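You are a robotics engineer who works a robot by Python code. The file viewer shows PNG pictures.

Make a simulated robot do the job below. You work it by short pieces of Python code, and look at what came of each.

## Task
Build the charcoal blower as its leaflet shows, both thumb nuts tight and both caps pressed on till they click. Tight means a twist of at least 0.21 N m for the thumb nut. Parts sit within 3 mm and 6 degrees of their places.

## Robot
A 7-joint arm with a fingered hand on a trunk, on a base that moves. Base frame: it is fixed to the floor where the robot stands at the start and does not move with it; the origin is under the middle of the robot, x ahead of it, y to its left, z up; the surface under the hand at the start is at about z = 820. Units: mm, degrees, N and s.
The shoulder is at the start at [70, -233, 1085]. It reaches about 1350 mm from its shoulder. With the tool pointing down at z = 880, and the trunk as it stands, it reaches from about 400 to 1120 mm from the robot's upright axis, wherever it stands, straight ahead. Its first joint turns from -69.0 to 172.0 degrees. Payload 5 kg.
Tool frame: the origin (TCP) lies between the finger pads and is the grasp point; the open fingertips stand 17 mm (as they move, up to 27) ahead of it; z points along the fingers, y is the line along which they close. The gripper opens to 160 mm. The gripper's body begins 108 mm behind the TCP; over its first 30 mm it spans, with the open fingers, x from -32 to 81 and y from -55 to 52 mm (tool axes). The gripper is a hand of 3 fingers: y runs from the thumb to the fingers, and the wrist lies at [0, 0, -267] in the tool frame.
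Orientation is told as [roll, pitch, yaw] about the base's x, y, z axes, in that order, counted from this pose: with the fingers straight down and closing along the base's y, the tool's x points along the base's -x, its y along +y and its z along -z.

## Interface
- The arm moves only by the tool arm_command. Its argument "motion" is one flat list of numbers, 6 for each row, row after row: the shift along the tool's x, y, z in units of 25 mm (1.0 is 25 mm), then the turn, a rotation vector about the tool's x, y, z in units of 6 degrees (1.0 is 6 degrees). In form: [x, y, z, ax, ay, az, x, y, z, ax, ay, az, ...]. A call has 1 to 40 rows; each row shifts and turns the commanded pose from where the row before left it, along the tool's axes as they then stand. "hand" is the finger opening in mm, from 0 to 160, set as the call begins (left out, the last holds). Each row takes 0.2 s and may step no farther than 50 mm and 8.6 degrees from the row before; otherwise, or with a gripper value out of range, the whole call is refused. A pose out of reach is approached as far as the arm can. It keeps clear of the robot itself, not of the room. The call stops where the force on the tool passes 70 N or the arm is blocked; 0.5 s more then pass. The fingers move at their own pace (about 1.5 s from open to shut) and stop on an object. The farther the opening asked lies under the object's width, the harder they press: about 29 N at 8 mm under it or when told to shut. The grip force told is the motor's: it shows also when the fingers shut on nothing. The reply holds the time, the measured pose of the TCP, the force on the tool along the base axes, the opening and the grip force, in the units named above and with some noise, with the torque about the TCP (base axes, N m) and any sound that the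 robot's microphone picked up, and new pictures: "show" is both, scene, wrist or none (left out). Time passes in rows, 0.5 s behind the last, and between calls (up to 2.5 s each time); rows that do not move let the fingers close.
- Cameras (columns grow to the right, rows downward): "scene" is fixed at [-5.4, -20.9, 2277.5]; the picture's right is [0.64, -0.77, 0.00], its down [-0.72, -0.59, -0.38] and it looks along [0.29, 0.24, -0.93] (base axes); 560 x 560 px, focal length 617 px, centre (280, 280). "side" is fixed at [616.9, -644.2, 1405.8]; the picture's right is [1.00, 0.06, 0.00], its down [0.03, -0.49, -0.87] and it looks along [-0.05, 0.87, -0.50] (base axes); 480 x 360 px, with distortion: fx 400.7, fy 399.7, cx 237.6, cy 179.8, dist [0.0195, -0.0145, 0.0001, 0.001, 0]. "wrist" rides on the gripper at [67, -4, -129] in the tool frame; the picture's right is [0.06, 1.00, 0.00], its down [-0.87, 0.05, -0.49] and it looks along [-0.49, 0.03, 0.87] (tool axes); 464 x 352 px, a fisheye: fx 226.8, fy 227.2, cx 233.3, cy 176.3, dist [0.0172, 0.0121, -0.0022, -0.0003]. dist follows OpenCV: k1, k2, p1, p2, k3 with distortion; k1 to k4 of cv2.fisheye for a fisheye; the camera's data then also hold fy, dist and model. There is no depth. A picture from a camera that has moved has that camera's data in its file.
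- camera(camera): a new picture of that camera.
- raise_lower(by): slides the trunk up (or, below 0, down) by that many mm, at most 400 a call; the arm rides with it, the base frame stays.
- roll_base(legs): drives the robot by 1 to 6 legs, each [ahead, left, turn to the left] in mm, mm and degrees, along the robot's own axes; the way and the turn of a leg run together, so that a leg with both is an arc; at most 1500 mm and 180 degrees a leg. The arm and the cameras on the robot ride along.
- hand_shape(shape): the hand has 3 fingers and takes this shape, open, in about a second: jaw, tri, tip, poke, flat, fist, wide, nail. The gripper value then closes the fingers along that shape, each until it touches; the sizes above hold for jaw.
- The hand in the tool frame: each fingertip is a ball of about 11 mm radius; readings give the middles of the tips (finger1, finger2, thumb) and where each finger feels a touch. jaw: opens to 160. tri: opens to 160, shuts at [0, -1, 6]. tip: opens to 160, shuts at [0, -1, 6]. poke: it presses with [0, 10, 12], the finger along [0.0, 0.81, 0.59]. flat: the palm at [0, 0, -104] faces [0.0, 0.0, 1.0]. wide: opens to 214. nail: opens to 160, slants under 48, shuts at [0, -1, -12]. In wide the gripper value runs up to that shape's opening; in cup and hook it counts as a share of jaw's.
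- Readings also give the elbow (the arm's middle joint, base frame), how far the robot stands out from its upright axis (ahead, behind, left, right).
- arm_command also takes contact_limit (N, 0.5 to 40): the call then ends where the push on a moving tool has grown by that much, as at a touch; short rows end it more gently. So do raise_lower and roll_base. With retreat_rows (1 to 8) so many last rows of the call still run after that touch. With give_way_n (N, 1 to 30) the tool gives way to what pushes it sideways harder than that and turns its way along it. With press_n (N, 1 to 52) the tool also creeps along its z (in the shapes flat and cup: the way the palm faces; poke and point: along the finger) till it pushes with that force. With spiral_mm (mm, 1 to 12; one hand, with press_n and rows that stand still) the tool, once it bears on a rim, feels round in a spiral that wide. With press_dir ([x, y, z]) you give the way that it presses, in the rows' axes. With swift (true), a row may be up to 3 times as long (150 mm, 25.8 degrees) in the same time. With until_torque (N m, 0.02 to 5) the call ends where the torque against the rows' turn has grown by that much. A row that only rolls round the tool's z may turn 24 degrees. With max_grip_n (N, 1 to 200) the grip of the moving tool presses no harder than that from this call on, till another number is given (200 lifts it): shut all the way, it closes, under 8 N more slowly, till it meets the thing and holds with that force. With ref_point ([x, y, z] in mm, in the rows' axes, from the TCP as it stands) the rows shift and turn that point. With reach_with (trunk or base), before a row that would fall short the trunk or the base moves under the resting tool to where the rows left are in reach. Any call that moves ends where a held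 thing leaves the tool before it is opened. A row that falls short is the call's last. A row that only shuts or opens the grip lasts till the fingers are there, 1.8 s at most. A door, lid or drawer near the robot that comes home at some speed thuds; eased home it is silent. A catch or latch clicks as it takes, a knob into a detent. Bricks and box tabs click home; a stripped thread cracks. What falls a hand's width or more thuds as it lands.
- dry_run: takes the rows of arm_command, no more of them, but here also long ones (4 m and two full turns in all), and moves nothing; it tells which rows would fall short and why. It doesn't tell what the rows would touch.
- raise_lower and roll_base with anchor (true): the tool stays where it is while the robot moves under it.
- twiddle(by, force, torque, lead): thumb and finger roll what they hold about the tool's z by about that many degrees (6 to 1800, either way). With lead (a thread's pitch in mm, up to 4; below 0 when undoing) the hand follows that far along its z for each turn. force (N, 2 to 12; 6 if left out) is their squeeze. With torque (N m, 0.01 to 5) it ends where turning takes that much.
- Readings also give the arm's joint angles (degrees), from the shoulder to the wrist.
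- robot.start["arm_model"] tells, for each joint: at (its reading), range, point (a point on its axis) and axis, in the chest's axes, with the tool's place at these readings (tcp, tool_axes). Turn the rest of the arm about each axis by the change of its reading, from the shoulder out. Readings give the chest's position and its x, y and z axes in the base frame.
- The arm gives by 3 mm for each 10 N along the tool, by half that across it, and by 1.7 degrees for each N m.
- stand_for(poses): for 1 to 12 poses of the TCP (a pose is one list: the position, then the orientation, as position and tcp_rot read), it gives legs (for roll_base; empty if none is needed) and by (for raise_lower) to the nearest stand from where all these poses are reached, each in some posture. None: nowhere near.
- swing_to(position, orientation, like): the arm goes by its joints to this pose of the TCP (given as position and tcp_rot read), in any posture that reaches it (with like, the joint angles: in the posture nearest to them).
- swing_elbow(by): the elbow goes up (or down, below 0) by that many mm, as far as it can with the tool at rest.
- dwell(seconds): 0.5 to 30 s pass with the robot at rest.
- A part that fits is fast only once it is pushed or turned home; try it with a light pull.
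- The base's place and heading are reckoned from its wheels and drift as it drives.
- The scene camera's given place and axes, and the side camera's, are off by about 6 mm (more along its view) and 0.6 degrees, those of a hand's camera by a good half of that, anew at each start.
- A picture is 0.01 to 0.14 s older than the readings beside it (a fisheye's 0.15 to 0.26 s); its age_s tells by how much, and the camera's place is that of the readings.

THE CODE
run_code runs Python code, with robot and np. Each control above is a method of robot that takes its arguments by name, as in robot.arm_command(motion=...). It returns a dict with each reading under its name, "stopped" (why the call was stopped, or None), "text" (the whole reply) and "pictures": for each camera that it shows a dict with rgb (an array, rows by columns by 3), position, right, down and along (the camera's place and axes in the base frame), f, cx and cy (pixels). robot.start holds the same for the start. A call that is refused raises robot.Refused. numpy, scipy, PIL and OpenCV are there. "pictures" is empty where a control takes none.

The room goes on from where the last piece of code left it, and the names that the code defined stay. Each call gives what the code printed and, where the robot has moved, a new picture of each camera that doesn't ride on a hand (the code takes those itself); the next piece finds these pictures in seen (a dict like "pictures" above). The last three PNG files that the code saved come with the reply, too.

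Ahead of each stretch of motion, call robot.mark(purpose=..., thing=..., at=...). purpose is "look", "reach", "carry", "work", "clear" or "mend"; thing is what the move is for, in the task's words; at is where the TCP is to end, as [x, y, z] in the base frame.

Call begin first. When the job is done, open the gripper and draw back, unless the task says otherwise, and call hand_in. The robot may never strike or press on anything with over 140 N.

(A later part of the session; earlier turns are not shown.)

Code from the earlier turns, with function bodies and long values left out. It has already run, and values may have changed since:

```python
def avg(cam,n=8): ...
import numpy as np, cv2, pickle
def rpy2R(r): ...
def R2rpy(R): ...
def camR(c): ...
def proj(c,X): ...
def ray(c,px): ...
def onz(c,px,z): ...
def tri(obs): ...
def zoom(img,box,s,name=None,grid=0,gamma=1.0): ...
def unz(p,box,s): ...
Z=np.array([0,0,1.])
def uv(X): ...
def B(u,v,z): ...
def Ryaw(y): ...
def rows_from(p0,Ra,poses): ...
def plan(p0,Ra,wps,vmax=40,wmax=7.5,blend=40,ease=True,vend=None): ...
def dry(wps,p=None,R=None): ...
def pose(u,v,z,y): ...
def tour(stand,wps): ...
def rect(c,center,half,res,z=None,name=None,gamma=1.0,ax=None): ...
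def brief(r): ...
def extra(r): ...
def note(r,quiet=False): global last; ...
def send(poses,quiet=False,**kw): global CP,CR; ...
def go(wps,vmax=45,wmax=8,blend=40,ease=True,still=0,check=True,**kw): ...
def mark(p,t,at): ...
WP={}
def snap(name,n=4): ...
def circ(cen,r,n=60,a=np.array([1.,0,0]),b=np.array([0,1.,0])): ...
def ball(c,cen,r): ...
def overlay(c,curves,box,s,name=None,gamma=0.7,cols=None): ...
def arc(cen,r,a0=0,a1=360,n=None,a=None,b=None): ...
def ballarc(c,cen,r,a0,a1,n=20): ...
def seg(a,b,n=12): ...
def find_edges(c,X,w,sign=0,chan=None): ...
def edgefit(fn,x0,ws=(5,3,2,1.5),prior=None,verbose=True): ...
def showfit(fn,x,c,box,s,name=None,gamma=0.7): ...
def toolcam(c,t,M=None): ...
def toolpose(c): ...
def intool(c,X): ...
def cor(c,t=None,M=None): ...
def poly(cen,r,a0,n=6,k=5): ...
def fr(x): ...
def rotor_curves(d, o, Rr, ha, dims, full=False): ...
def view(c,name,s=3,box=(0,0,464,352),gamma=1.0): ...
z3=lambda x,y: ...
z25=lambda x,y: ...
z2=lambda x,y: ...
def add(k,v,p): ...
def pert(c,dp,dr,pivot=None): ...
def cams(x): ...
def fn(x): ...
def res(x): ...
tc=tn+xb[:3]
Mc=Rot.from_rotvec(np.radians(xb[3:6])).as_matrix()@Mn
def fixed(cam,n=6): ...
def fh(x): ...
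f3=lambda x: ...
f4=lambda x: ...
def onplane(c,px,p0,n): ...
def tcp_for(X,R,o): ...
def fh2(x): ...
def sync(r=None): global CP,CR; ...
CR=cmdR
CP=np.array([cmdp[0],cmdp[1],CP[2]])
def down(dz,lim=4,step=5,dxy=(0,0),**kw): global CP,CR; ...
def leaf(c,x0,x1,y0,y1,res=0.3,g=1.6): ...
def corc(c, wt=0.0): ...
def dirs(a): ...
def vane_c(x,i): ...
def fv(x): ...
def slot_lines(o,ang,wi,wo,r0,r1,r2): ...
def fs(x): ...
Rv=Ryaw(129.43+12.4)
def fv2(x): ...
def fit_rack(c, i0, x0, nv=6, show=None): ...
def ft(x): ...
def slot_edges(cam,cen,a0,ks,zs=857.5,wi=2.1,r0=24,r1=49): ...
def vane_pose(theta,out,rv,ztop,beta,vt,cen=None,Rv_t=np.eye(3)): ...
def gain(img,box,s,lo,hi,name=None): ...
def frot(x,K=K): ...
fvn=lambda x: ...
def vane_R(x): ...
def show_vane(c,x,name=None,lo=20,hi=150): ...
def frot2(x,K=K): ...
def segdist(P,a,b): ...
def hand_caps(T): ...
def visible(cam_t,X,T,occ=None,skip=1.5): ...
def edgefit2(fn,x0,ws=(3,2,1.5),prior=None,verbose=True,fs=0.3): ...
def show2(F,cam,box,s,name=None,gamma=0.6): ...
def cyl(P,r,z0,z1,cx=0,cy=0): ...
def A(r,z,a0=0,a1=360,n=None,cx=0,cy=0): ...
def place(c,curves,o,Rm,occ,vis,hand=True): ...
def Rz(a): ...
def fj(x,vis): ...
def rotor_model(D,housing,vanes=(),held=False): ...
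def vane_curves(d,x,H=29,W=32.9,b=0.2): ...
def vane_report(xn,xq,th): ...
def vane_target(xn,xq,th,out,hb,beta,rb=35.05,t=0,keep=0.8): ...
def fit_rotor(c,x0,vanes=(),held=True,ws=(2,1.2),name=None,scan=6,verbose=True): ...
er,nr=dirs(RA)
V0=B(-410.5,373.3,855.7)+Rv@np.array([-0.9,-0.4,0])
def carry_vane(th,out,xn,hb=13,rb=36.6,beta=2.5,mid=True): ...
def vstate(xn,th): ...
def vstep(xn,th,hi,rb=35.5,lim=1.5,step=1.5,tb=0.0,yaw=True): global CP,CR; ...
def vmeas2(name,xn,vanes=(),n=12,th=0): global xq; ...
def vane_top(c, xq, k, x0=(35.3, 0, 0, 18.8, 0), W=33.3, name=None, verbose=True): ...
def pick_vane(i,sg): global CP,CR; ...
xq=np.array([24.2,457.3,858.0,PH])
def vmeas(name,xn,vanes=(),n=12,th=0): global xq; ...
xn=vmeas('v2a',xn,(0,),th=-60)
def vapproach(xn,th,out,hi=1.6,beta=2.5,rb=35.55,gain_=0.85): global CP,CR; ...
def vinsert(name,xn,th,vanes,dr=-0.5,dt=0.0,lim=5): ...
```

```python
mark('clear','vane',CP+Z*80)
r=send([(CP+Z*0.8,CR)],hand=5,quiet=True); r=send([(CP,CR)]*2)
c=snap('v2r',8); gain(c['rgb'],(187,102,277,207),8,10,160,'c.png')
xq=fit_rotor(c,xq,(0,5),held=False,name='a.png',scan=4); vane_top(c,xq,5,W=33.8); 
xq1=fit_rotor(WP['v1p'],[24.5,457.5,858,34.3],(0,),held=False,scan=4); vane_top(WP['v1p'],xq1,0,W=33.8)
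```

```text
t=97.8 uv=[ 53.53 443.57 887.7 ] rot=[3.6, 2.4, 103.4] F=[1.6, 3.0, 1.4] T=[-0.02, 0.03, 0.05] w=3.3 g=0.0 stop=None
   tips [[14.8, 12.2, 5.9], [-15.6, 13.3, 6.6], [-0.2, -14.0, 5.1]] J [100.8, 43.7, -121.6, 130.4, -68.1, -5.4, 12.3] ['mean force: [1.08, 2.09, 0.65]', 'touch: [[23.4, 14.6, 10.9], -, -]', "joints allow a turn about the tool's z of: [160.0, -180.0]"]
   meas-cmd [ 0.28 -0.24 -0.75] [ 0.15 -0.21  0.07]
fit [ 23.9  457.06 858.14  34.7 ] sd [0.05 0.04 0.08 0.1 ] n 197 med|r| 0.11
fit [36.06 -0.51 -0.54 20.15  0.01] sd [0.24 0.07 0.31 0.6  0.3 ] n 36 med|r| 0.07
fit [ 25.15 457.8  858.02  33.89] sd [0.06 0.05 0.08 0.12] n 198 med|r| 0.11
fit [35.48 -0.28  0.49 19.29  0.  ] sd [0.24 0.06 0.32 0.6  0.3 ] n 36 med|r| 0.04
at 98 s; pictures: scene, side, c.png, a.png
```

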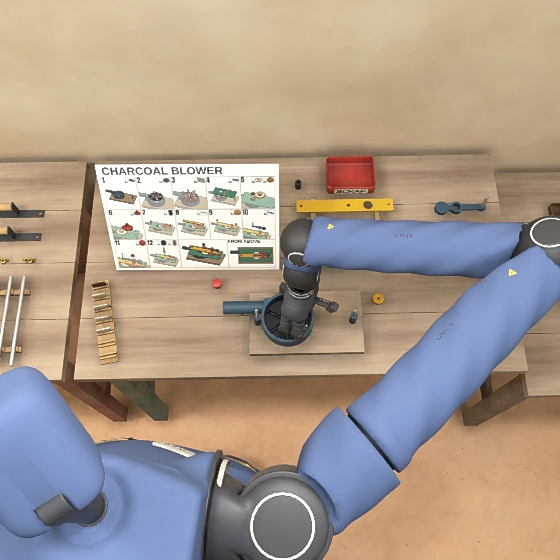

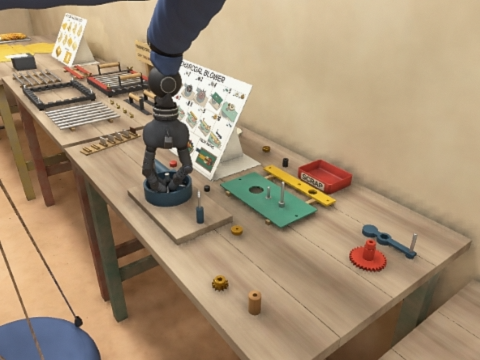

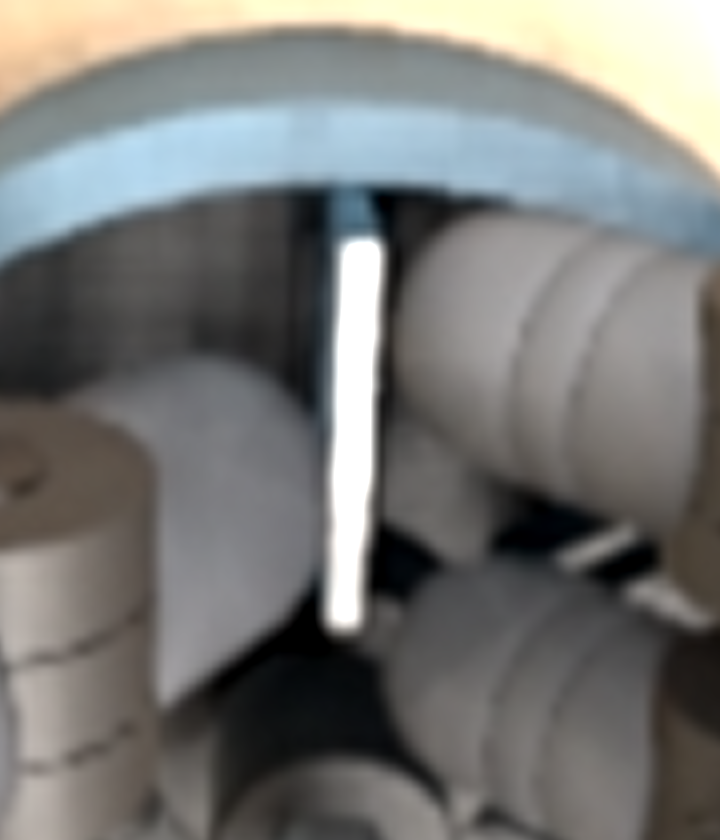

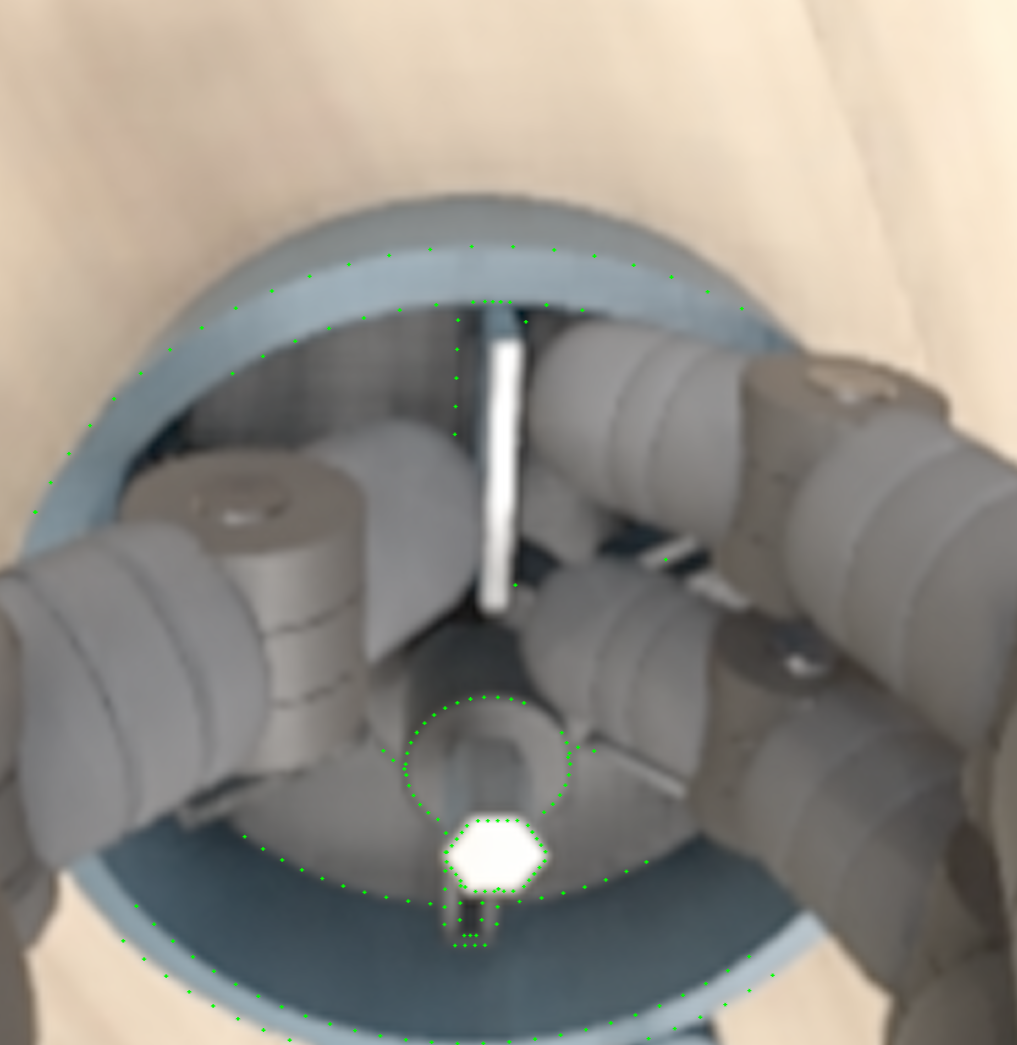

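```python
PH=34.5
def pick_vane(i,wx):
    global CP,CR
    Vi=V0+nr*30*i+er*0.9; want=np.array([wx,-0.3,3.5])
    ph=Vi-Rv@(want+[0,0,17])
    ymid=R2rpy(CR)[2]%360*0.4+141.8*0.6
    r=go([(CP+Z*12,CR)],vmax=12,quiet=True,ease=False) if False else None
    mark('reach','vane',ph-Z*17)
    r=go([(np.array([CP[0],CP[1],975]),CR),(B(-200,430,975),Ryaw(ymid)),(ph+Z*55,Rv),(ph,Rv)],vmax=45,blend=45,still=2,hand=8,quiet=True)
    c=snap(f'p{i}a',8); xk=fit_rack(c,i,list(want+[0,0,17])+[0,33,0],show='c.png')
    d=xk[:3]-want; d[1]-=xk[5]; print('offset',d)
    assert np.abs(d[:2]).max()<4 and abs(d[2]-17)<3
    sh=CR@np.array([d[0]*0.85,d[1]*0.85,0])
    r=down(d[2],lim=2.5,step=4,dxy=tuple(uv(sh)[:2]),quiet=True)
    assert not r['stopped'],r['text']
    r=send([(CP,CR)],hand=0,max_grip_n=8)
    c=snap(f'p{i}b',8); d_=toolcam(c,tc,Mc)
    x=edgefit(lambda x:vane_curves(d_,x)[:6],[wx-0.9,0.7,3.4,0,3.5,0],ws=(3,1.5,1),prior=[3,2,2,3,0.1,0.1]); show_vane(c,x,'b.png',20,255)
    return x
xn=pick_vane(2,2.7)
if 0.7<xn[0]<3.2 and xn[2]<4.8:
    xq=np.array([23.8,457.3,858.0,PH]); r=carry_vane(PH+60,True,xn,rb=36.3)
    xn=vmeas('v3a',xn,(0,5),th=60)
```

```text
fit [ 1.43 -1.15 20.76 -0.   32.9  -0.19] sd [0.14 0.14 0.27 0.1  0.15 0.15] n 118 med|r| 0.11
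offset [-1.27 -0.66 17.26]
t=105.0 uv=[-427.17  429.75  858.5 ] rot=[0.0, 0.0, 141.7] F=[-0.4, -0.6, 0.7] T=[0.01, 0.03, 0.01] w=0.0 g=8.4 stop=None
   tips [[14.9, 11.5, 6.0], [-15.0, 9.1, 5.7], [0.6, -10.9, 4.7]] J [94.5, -10.1, -113.0, 109.7, -66.1, -3.8, 9.2] ['mean force: [0.2, 0.04, 0.02]', 'touch: [[15.2, 2.1, 5.3], [-15.3, 1.3, 6.1], [0.3, -1.1, 5.8]]', "joints allow a turn about the tool's z of: [160.0, -190.0]"]
   meas-cmd [ 0.1  -1.97 -0.44] [ 0.    0.   -0.13]
fit [ 1.42  1.74  4.23  0.17  3.5  -0.  ] sd [0.27 0.05 0.55 0.26 0.1  0.1 ] n 42 med|r| 0.10
t=109.6 uv=[ 19.66 488.51 903.3 ] rot=[2.7, 2.6, -136.1] F=[0.1, -0.7, -0.6] T=[-0.01, 0.03, 0.04] w=0.0 g=8.2 stop=None
   tips [[14.9, 11.5, 6.0], [-15.0, 9.1, 5.7], [-0.2, -9.8, 5.3]] J [106.0, 35.9, -126.6, 129.7, -63.2, -9.7, -102.8] ['mean force: [0.1, -0.16, -0.33]', 'touch: [[14.9, 2.2, 5.5], [-15.2, 1.6, 6.3], [0.5, -1.4, 5.7]]', "joints allow a turn about the tool's z of: [270.0, -70.0]"]
   meas-cmd [ 0.06 -1.97 -1.25] [ 0.15  0.   -0.2 ]
fit [ 24.52 458.04 858.88  34.47] sd [0.05 0.06 0.11 0.11] n 181 med|r| 0.18
fit [1.41 1.63 4.05 1.39 3.32 0.81] sd [0.2  0.05 0.46 0.25 0.33 0.33] n 58 med|r| 0.18
 top+x r=50.73 t=0.21 h=42.7; top-x r=17.90 t=0.90 h=40.8; bot+x r=52.46 t=0.47 h=13.3; bot-x r=19.62 t=1.15 h=11.4;
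 f1 R=48.6 h=40.5; nail1 R=55.7 h=29.2; f2 R=19.5 h=39.2; nail2 R=12.6 h=27.3;
at 110 s; pictures: scene, side, c.png, a.png, b.png
```

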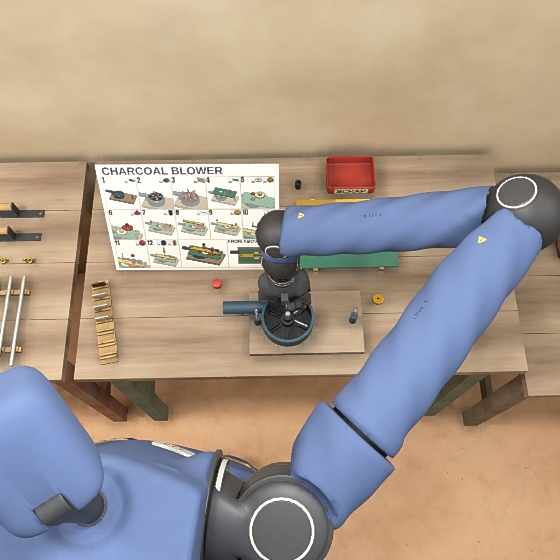

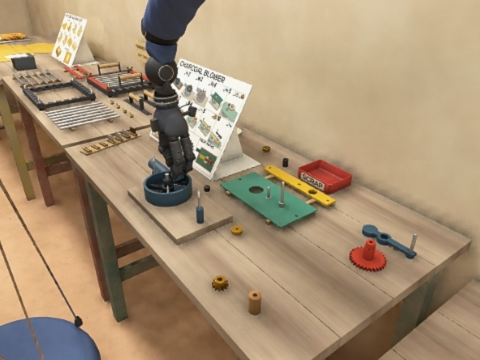

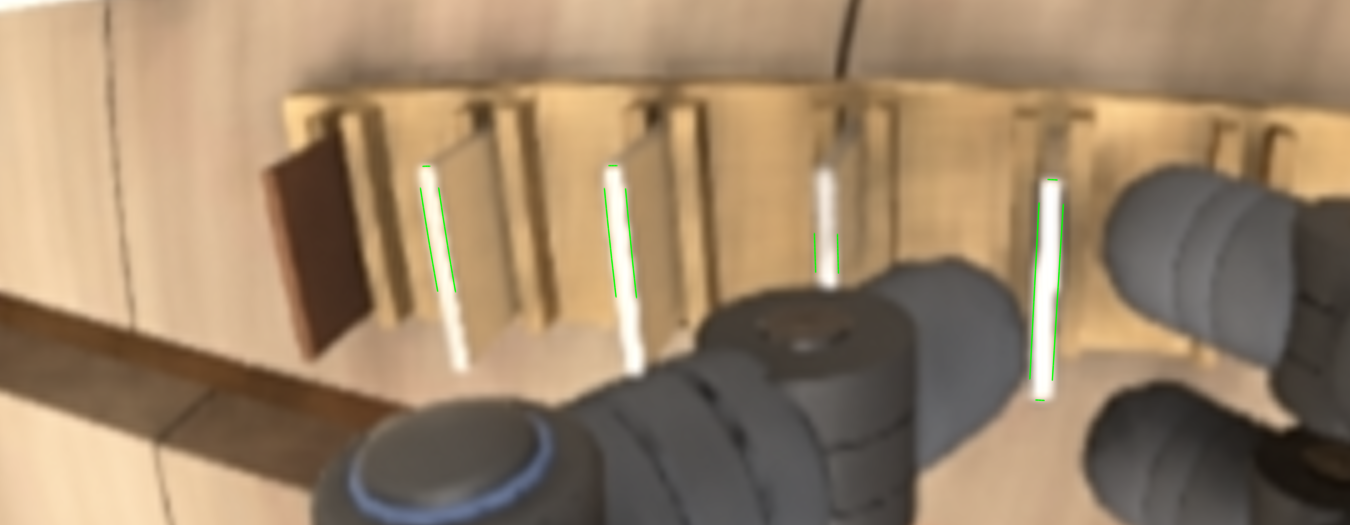

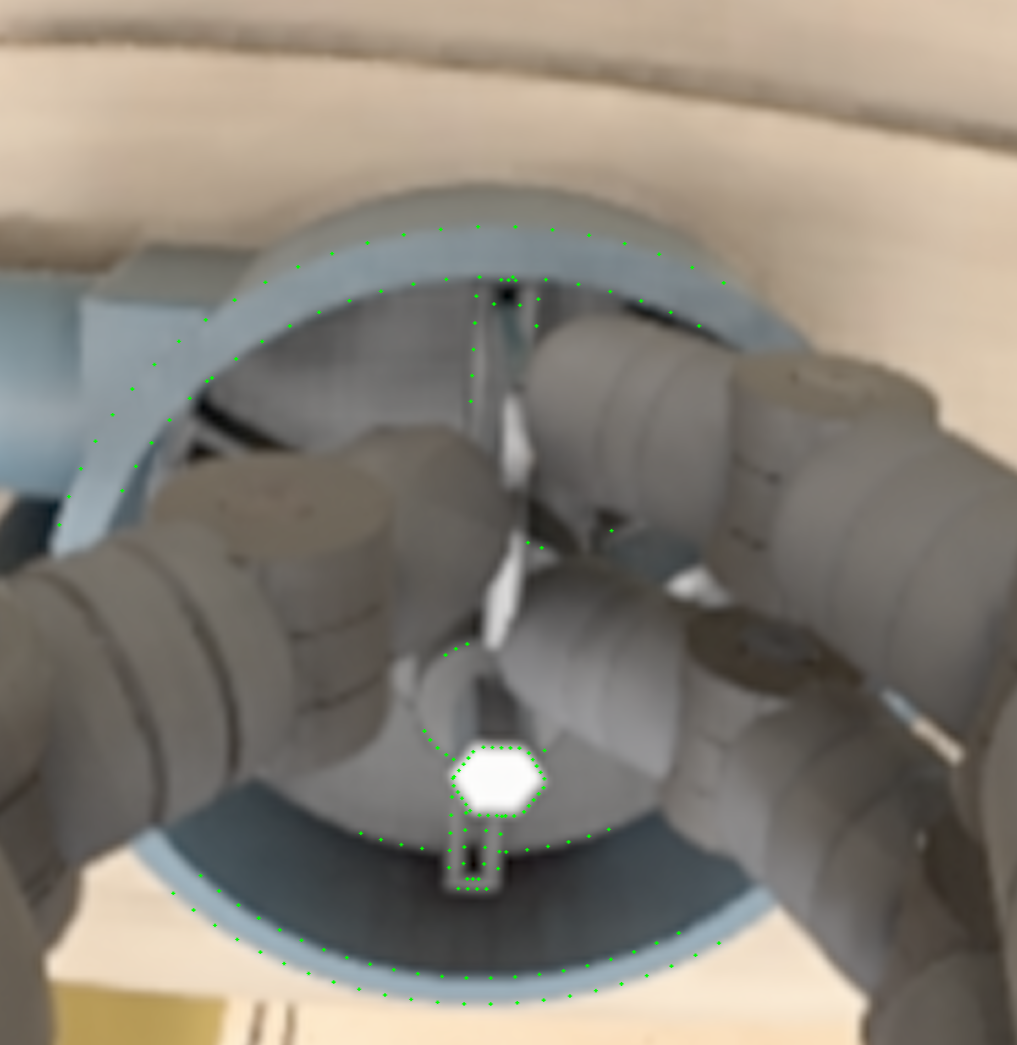

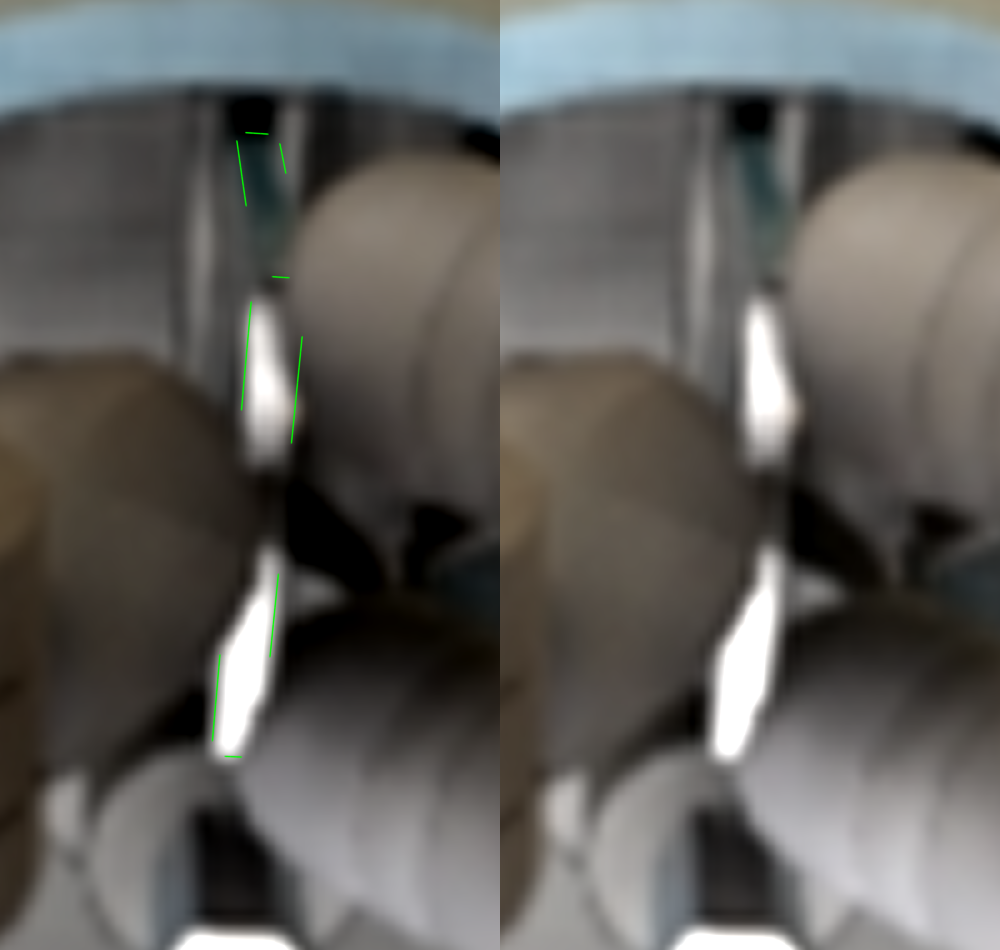

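```python
xn[4]=4.1; xn[5]=0.4; xn[3]=1.2
r=vapproach(xn,60,True,rb=35.4)
vmeas2('v3b',xn,(0,5),th=60)
```

```text
t=111.2 uv=[ 19.28 490.25 893.8 ] rot=[3.1, 2.5, -135.1] F=[0.1, -0.8, -0.6] T=[-0.03, 0.01, -0.01] w=0.0 g=8.5 stop=None
   tips [[14.9, 11.5, 6.0], [-15.0, 9.1, 5.7], [-0.2, -9.8, 5.3]] J [103.1, 36.8, -123.5, 129.2, -66.1, -10.7, -104.2] ['mean force: [-0.17, -0.01, 0.23]', 'touch: [[15.3, 2.2, 4.5], [-14.8, 1.9, 6.0], [-0.2, -0.8, 5.7]]', "joints allow a turn about the tool's z of: [280.0, -70.0]"]
   meas-cmd [-1.12 -0.1  -0.76] [ 0.47 -0.15 -0.19]
fit [ 26.01 457.24 859.44  34.28] sd [0.05 0.06 0.1  0.19] n 180 med|r| 0.17
 top+x r=51.46 t=1.35 h=31.9; top-x r=18.59 t=1.25 h=30.5; bot+x r=52.74 t=1.78 h=2.5; bot-x r=19.87 t=1.68 h=1.0;
 f1 R=49.3 h=29.9; nail1 R=56.4 h=18.5; f2 R=20.2 h=28.8; nail2 R=13.2 h=16.9;
at 111 s; pictures: scene, side, a.png, b.png
```

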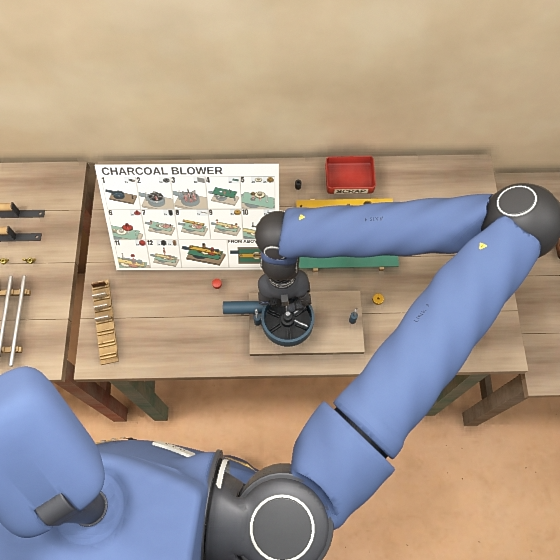

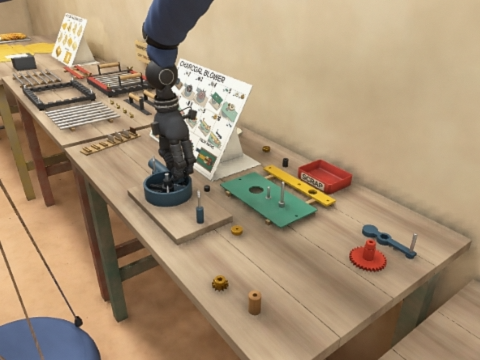

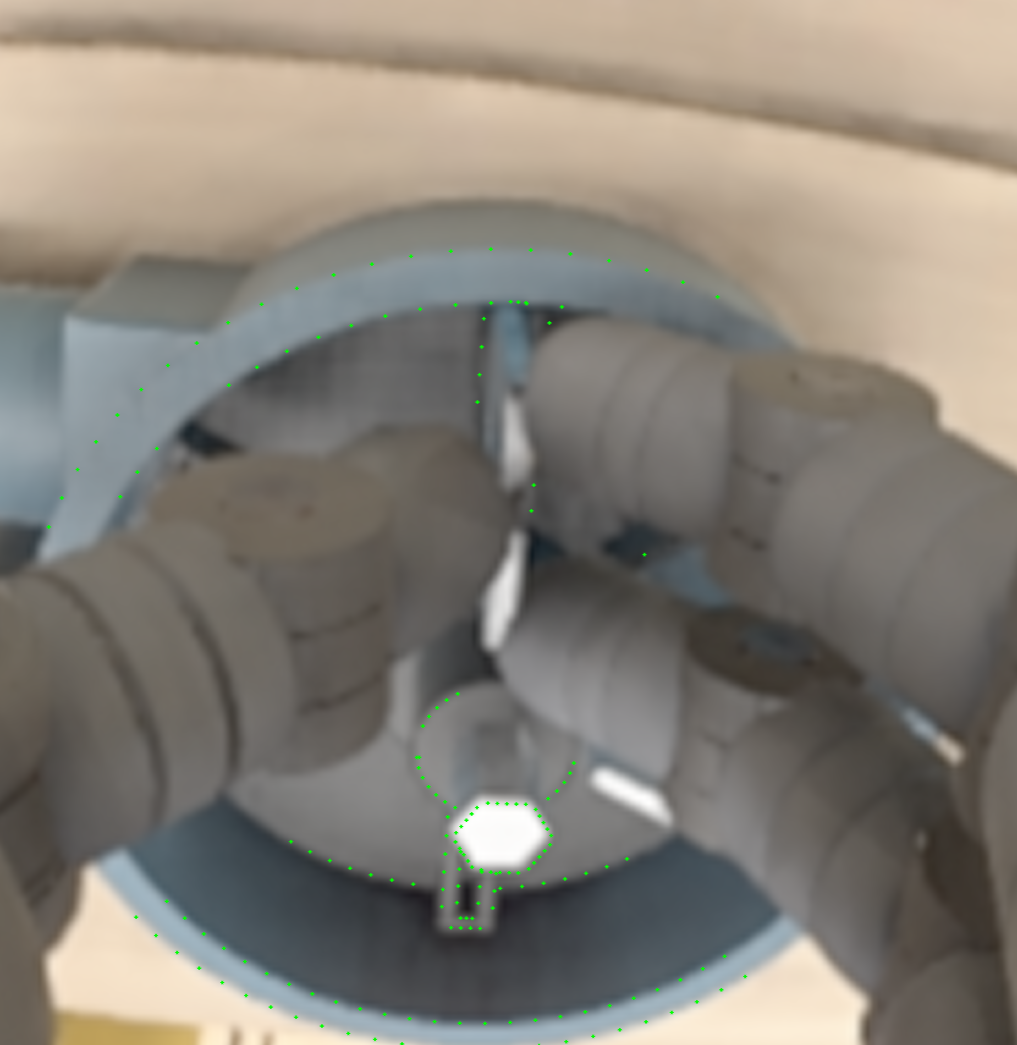

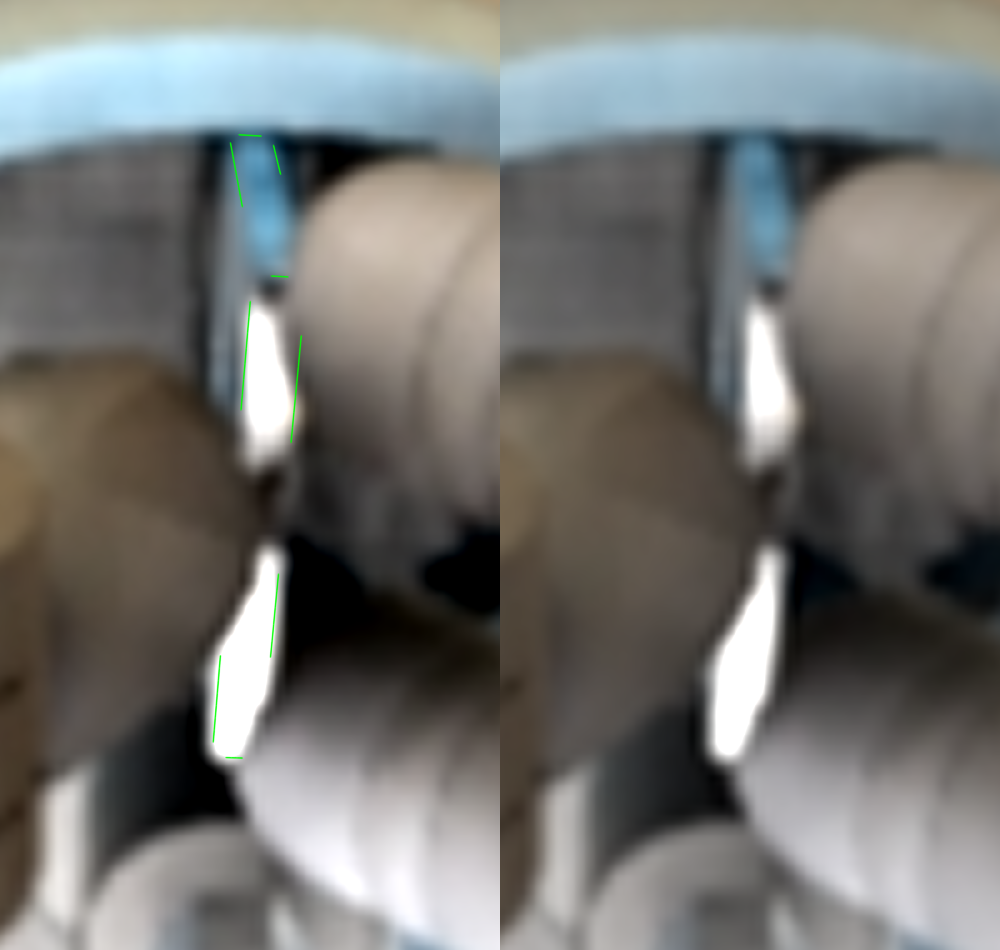

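```python
import inspect
print(CP,uv(CP),R2rpy(CR),xn,xq)
```

```text
[391.69 295.7  894.56] [ 20.4  490.35 894.56] [   3.32    2.07 -134.9 ] [1.41 1.63 4.05 1.2  4.1  0.4 ] [ 26.01 457.24 859.44  34.28]
at 111 s; pictures: none, as the robot has not moved
```

```python
vmeas2('v3c',xn,(0,5),th=60,n=16); print(xq); print(vstate(xn,60))
```

```text
fit [ 26.05 457.26 859.49  34.02] sd [0.05 0.06 0.1  0.18] n 182 med|r| 0.19
 top+x r=51.43 t=1.63 h=31.9; top-x r=18.56 t=1.37 h=30.5; bot+x r=52.71 t=2.06 h=2.4; bot-x r=19.84 t=1.81 h=1.0;
 f1 R=49.2 h=29.9; nail1 R=56.3 h=18.5; f2 R=20.1 h=28.8; nail2 R=13.2 h=16.9;
[ 26.05 457.26 859.49  34.02]
[[19.84  1.81  1.  ]
 [52.71  2.06  2.43]]
at 111 s; pictures: a.png, b.png
```

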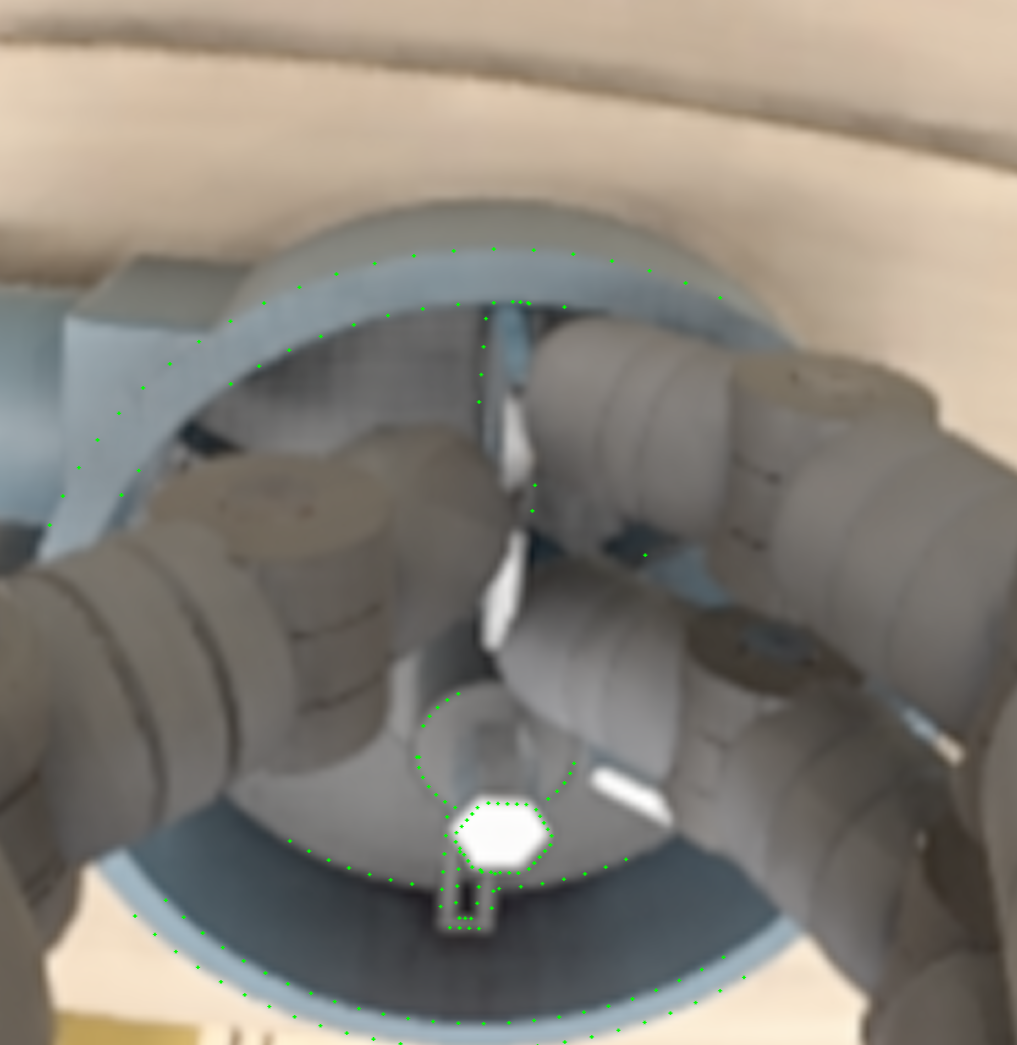

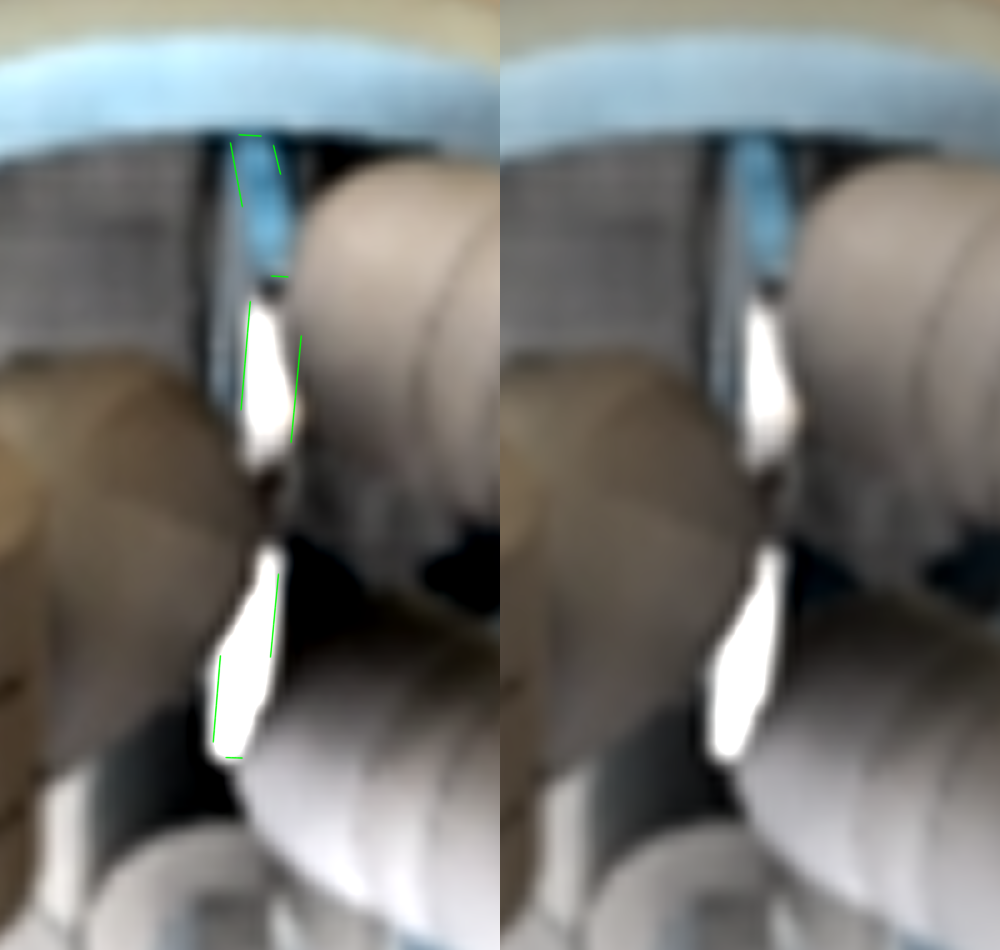

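```python
mark('carry','vane',CP-Z*4)
r=vstep(xn,60,0.6,rb=35.55,tb=0.55,yaw=False)
vmeas2('v3d',xn,(0,5),th=60); print(vstate(xn,60))
```

```text
step dr -0.72 dt -1.38 dyaw 0.00 dz 0.4
t=112.0 uv=[ 21.38 489.17 893.  ] rot=[3.1, 2.5, -135.0] F=[0.1, 0.1, -0.4] T=[-0.03, -0.01, 0.03] w=0.0 g=8.4 stop=None
   tips [[14.9, 11.5, 6.0], [-15.0, 9.1, 5.7], [-0.2, -9.8, 5.3]] J [103.0, 37.0, -123.6, 129.3, -66.1, -10.8, -104.3] ['touch: [[14.9, 2.0, 4.4], [-15.2, 2.0, 6.1], [-0.3, -0.1, 5.6]]', "joints allow a turn about the tool's z of: [280.0, -70.0]"]
   meas-cmd [-0.45 -0.55 -1.16] [ 0.47 -0.15 -0.09]
fit [ 26.25 457.64 859.43  34.24] sd [0.05 0.06 0.09 0.15] n 182 med|r| 0.18
 top+x r=50.35 t=0.27 h=31.6; top-x r=17.48 t=0.15 h=30.1; bot+x r=51.63 t=0.70 h=2.1; bot-x r=18.76 t=0.57 h=0.7;
 f1 R=48.3 h=29.5; nail1 R=55.3 h=18.1; f2 R=19.6 h=28.5; nail2 R=12.7 h=16.6;
[[18.76  0.57  0.66]
 [51.63  0.7   2.09]]
at 112 s; pictures: scene, side, a.png, b.png
```

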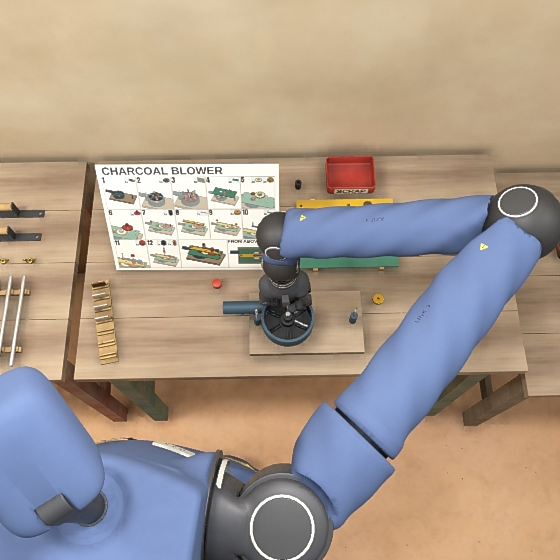

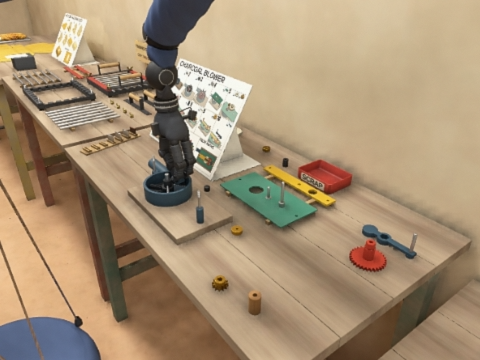

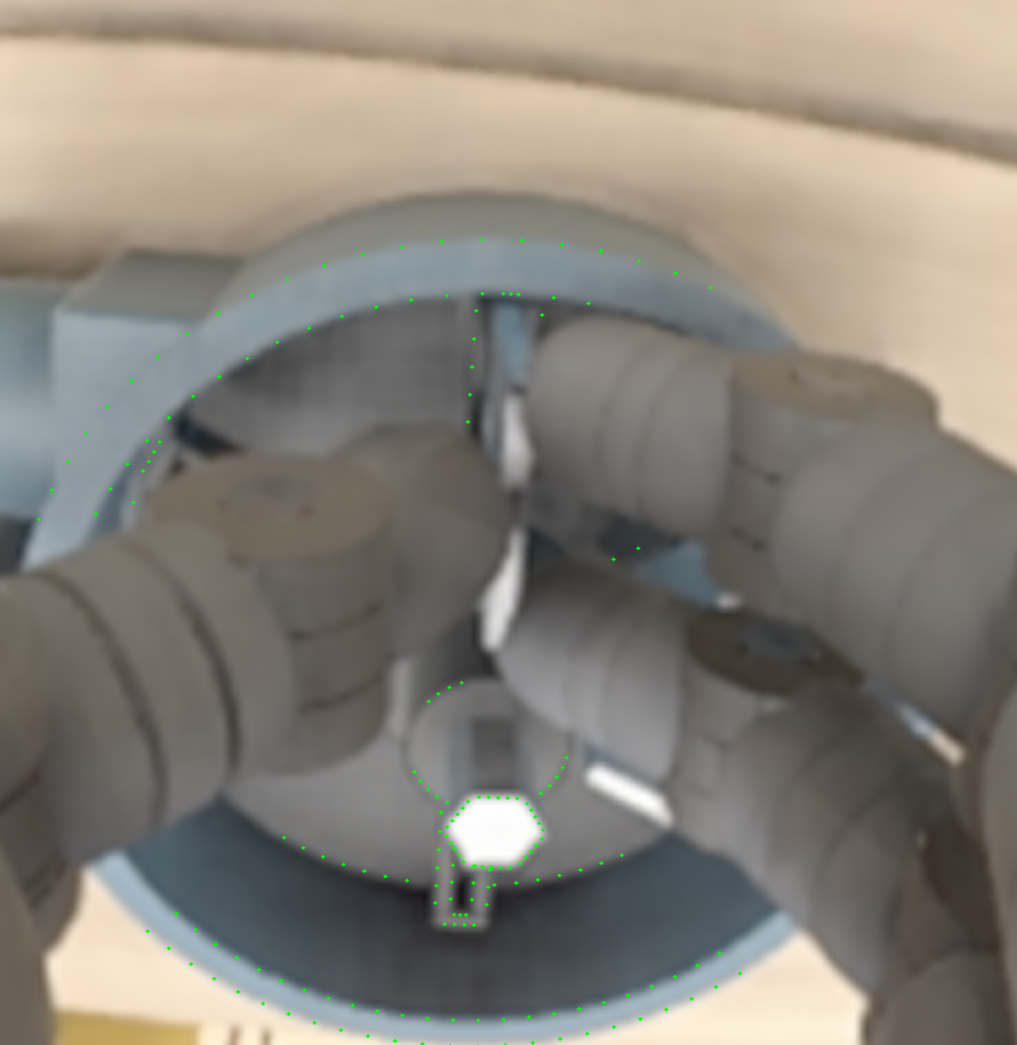

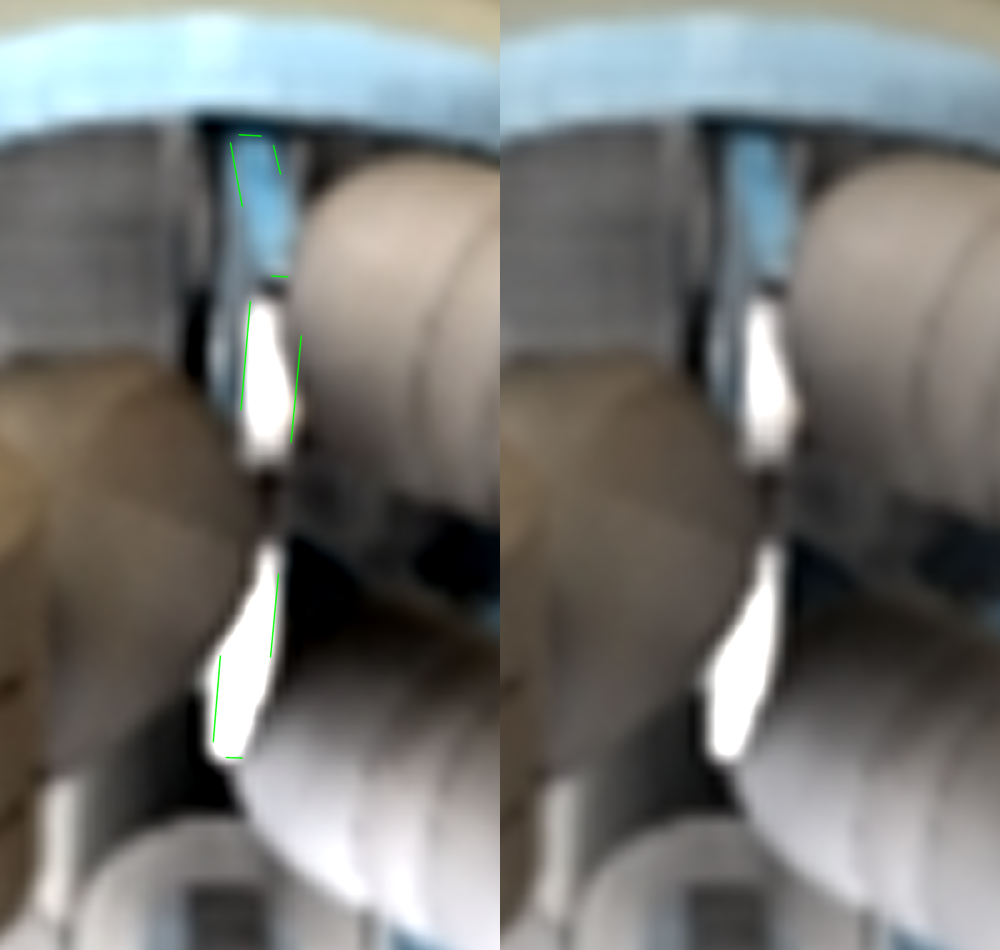

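```python
ok=vinsert('v3e',xn,60,(0,5),dr=0.0,dt=-0.3); print(ok, vstate(xn,60))
```

```text
t=113.1 uv=[ 21.23 488.52 889.  ] rot=[3.1, 2.5, -135.0] F=[0.5, 0.4, 0.9] T=[-0.02, 0.0, 0.03] w=0.0 g=8.0 stop=None
   tips [[14.9, 11.5, 6.0], [-15.0, 9.1, 5.7], [-0.2, -9.8, 5.3]] J [102.7, 37.0, -123.7, 129.1, -66.0, -11.2, -104.5] ['touch: [[15.1, 1.2, 4.3], [-15.2, 2.0, 5.6], [0.0, -1.3, 6.6]]', "joints allow a turn about the tool's z of: [280.0, -70.0]"]
   meas-cmd [-0.9  -1.22 -0.2 ] [ 0.47 -0.15 -0.09]
fit [ 25.5  457.93 857.67  34.63] sd [0.05 0.06 0.09 0.19] n 180 med|r| 0.19
 top+x r=49.99 t=-1.08 h=28.4; top-x r=17.12 t=-0.98 h=26.9; bot+x r=51.28 t=-0.66 h=-1.1; bot-x r=18.41 t=-0.57 h=-2.5;
 f1 R=48.2 h=26.3; nail1 R=55.1 h=14.9; f2 R=19.7 h=25.3; nail2 R=12.9 h=13.4;
NOT IN
False [[18.41 -0.57 -2.55]
 [51.28 -0.66 -1.12]]
at 113 s; pictures: scene, side, a.png, b.png
```

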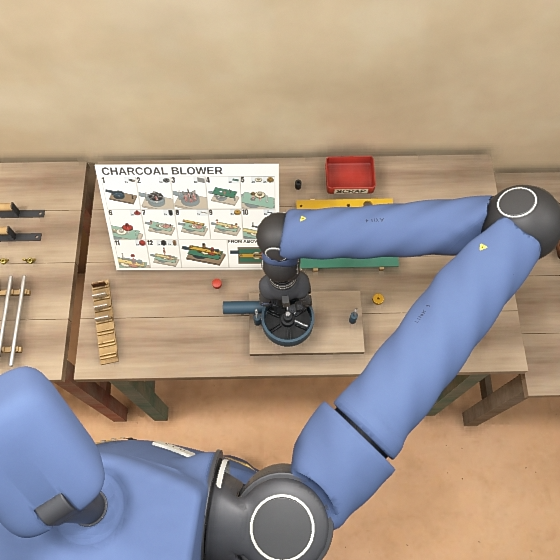

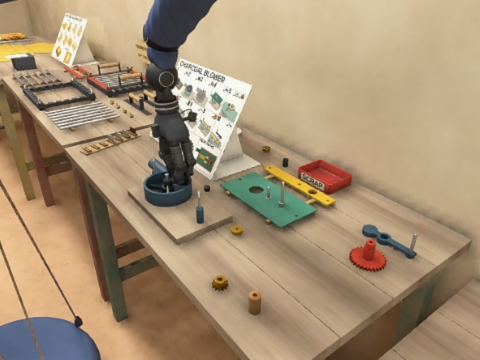

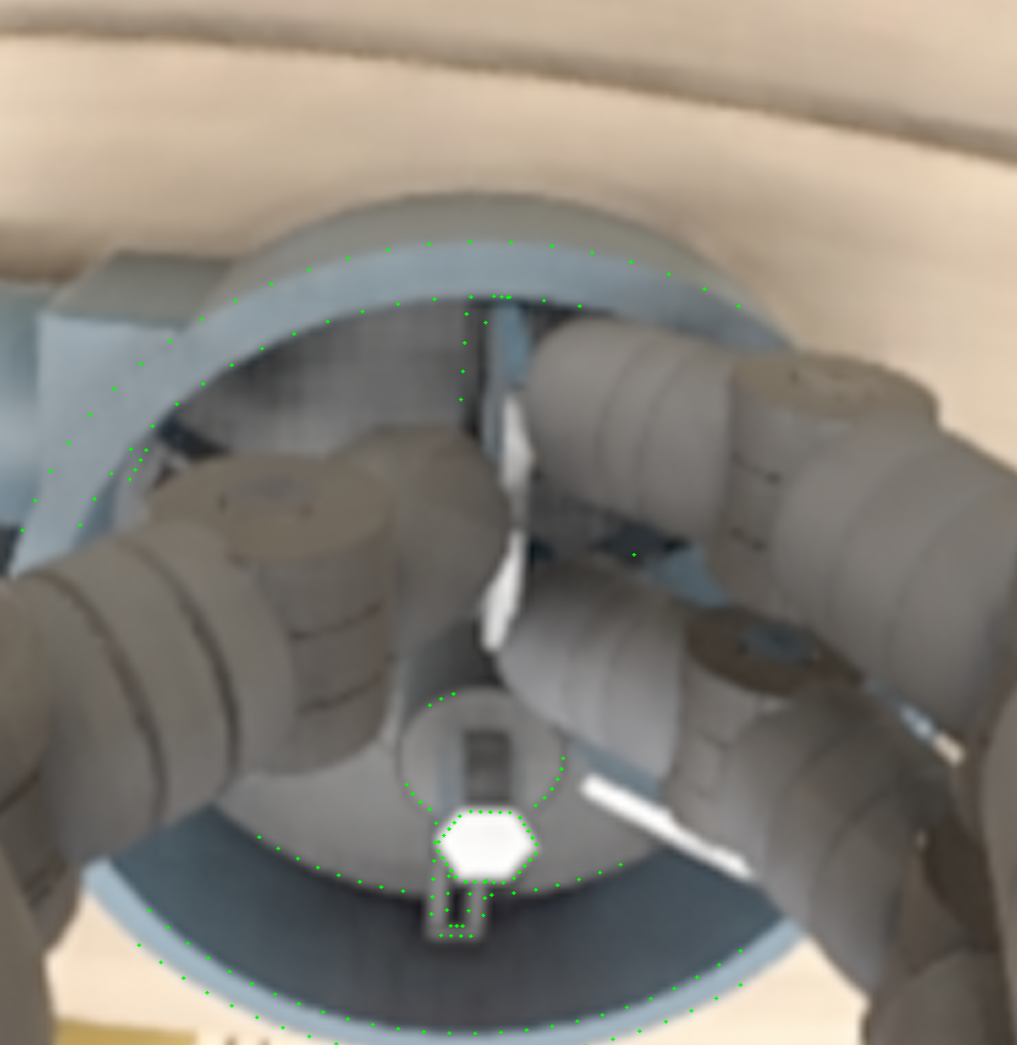

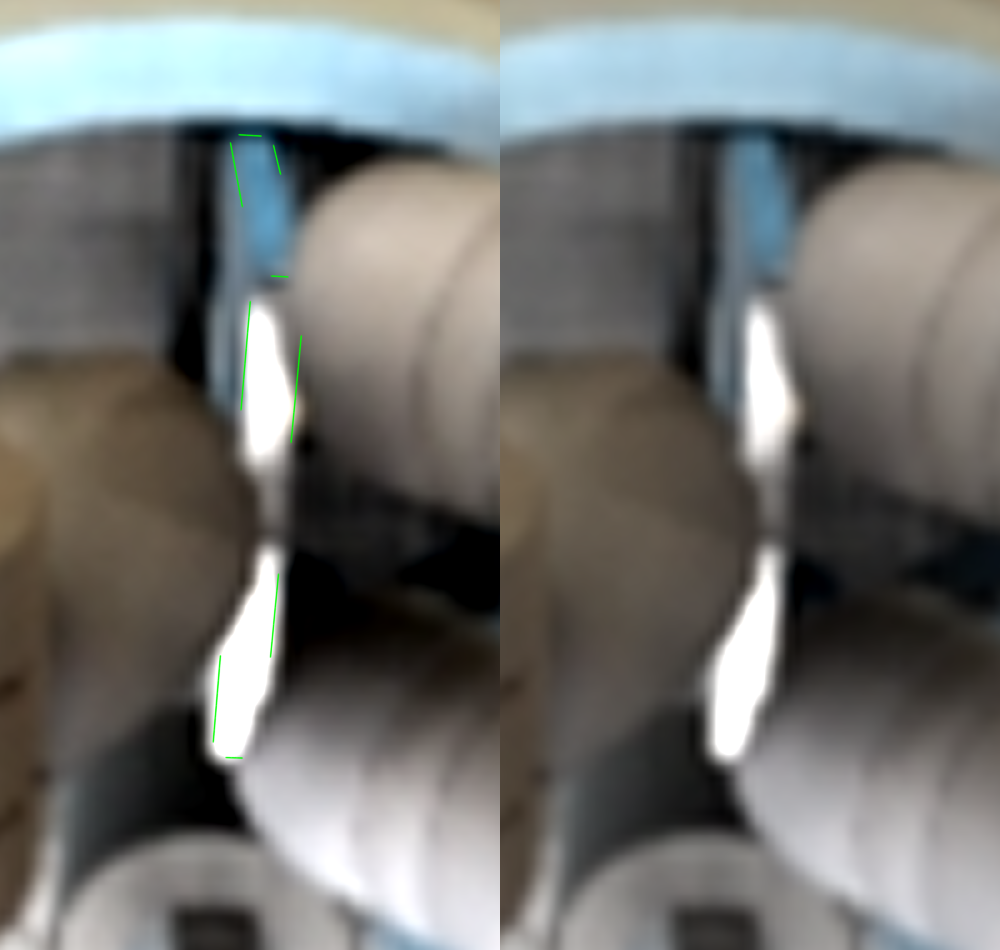

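```python
e,n=dirs(xq[3]+60)
r=down(2.5,lim=4,step=1.3,dxy=tuple(uv(0.3*n+0.3*e)[:2]))
vmeas2('v3f',xn,(0,5),n=8,th=60); print(vstate(xn,60))
```

```text
t=113.9 uv=[ 20.21 488.7  886.8 ] rot=[3.2, 2.4, -135.0] F=[-1.1, -0.8, 0.0] T=[-0.02, -0.03, 0.01] w=0.0 g=8.1 stop=None
   tips [[14.9, 11.5, 6.0], [-15.0, 9.1, 5.7], [-0.2, -9.8, 5.3]] J [102.5, 36.9, -123.7, 128.9, -65.9, -11.3, -104.6] ['touch: [[17.8, 6.6, 6.3], [-15.8, 1.5, 5.4], [0.0, -1.6, 6.1]]', "joints allow a turn about the tool's z of: [280.0, -70.0]"]
   meas-cmd [-1.59 -1.31  0.1 ] [ 0.32 -0.15 -0.09]
fit [ 25.8  458.27 857.72  34.7 ] sd [0.05 0.06 0.09 0.14] n 180 med|r| 0.20
 top+x r=49.98 t=-0.52 h=25.8; top-x r=17.11 t=-0.39 h=24.4; bot+x r=51.26 t=-0.10 h=-3.7; bot-x r=18.39 t=0.03 h=-5.1;
 f1 R=48.0 h=23.8; nail1 R=55.0 h=12.4; f2 R=19.4 h=22.7; nail2 R=12.6 h=10.8;
[[18.39  0.03 -5.09]
 [51.26 -0.1  -3.66]]
at 114 s; pictures: scene, side, a.png, b.png
```

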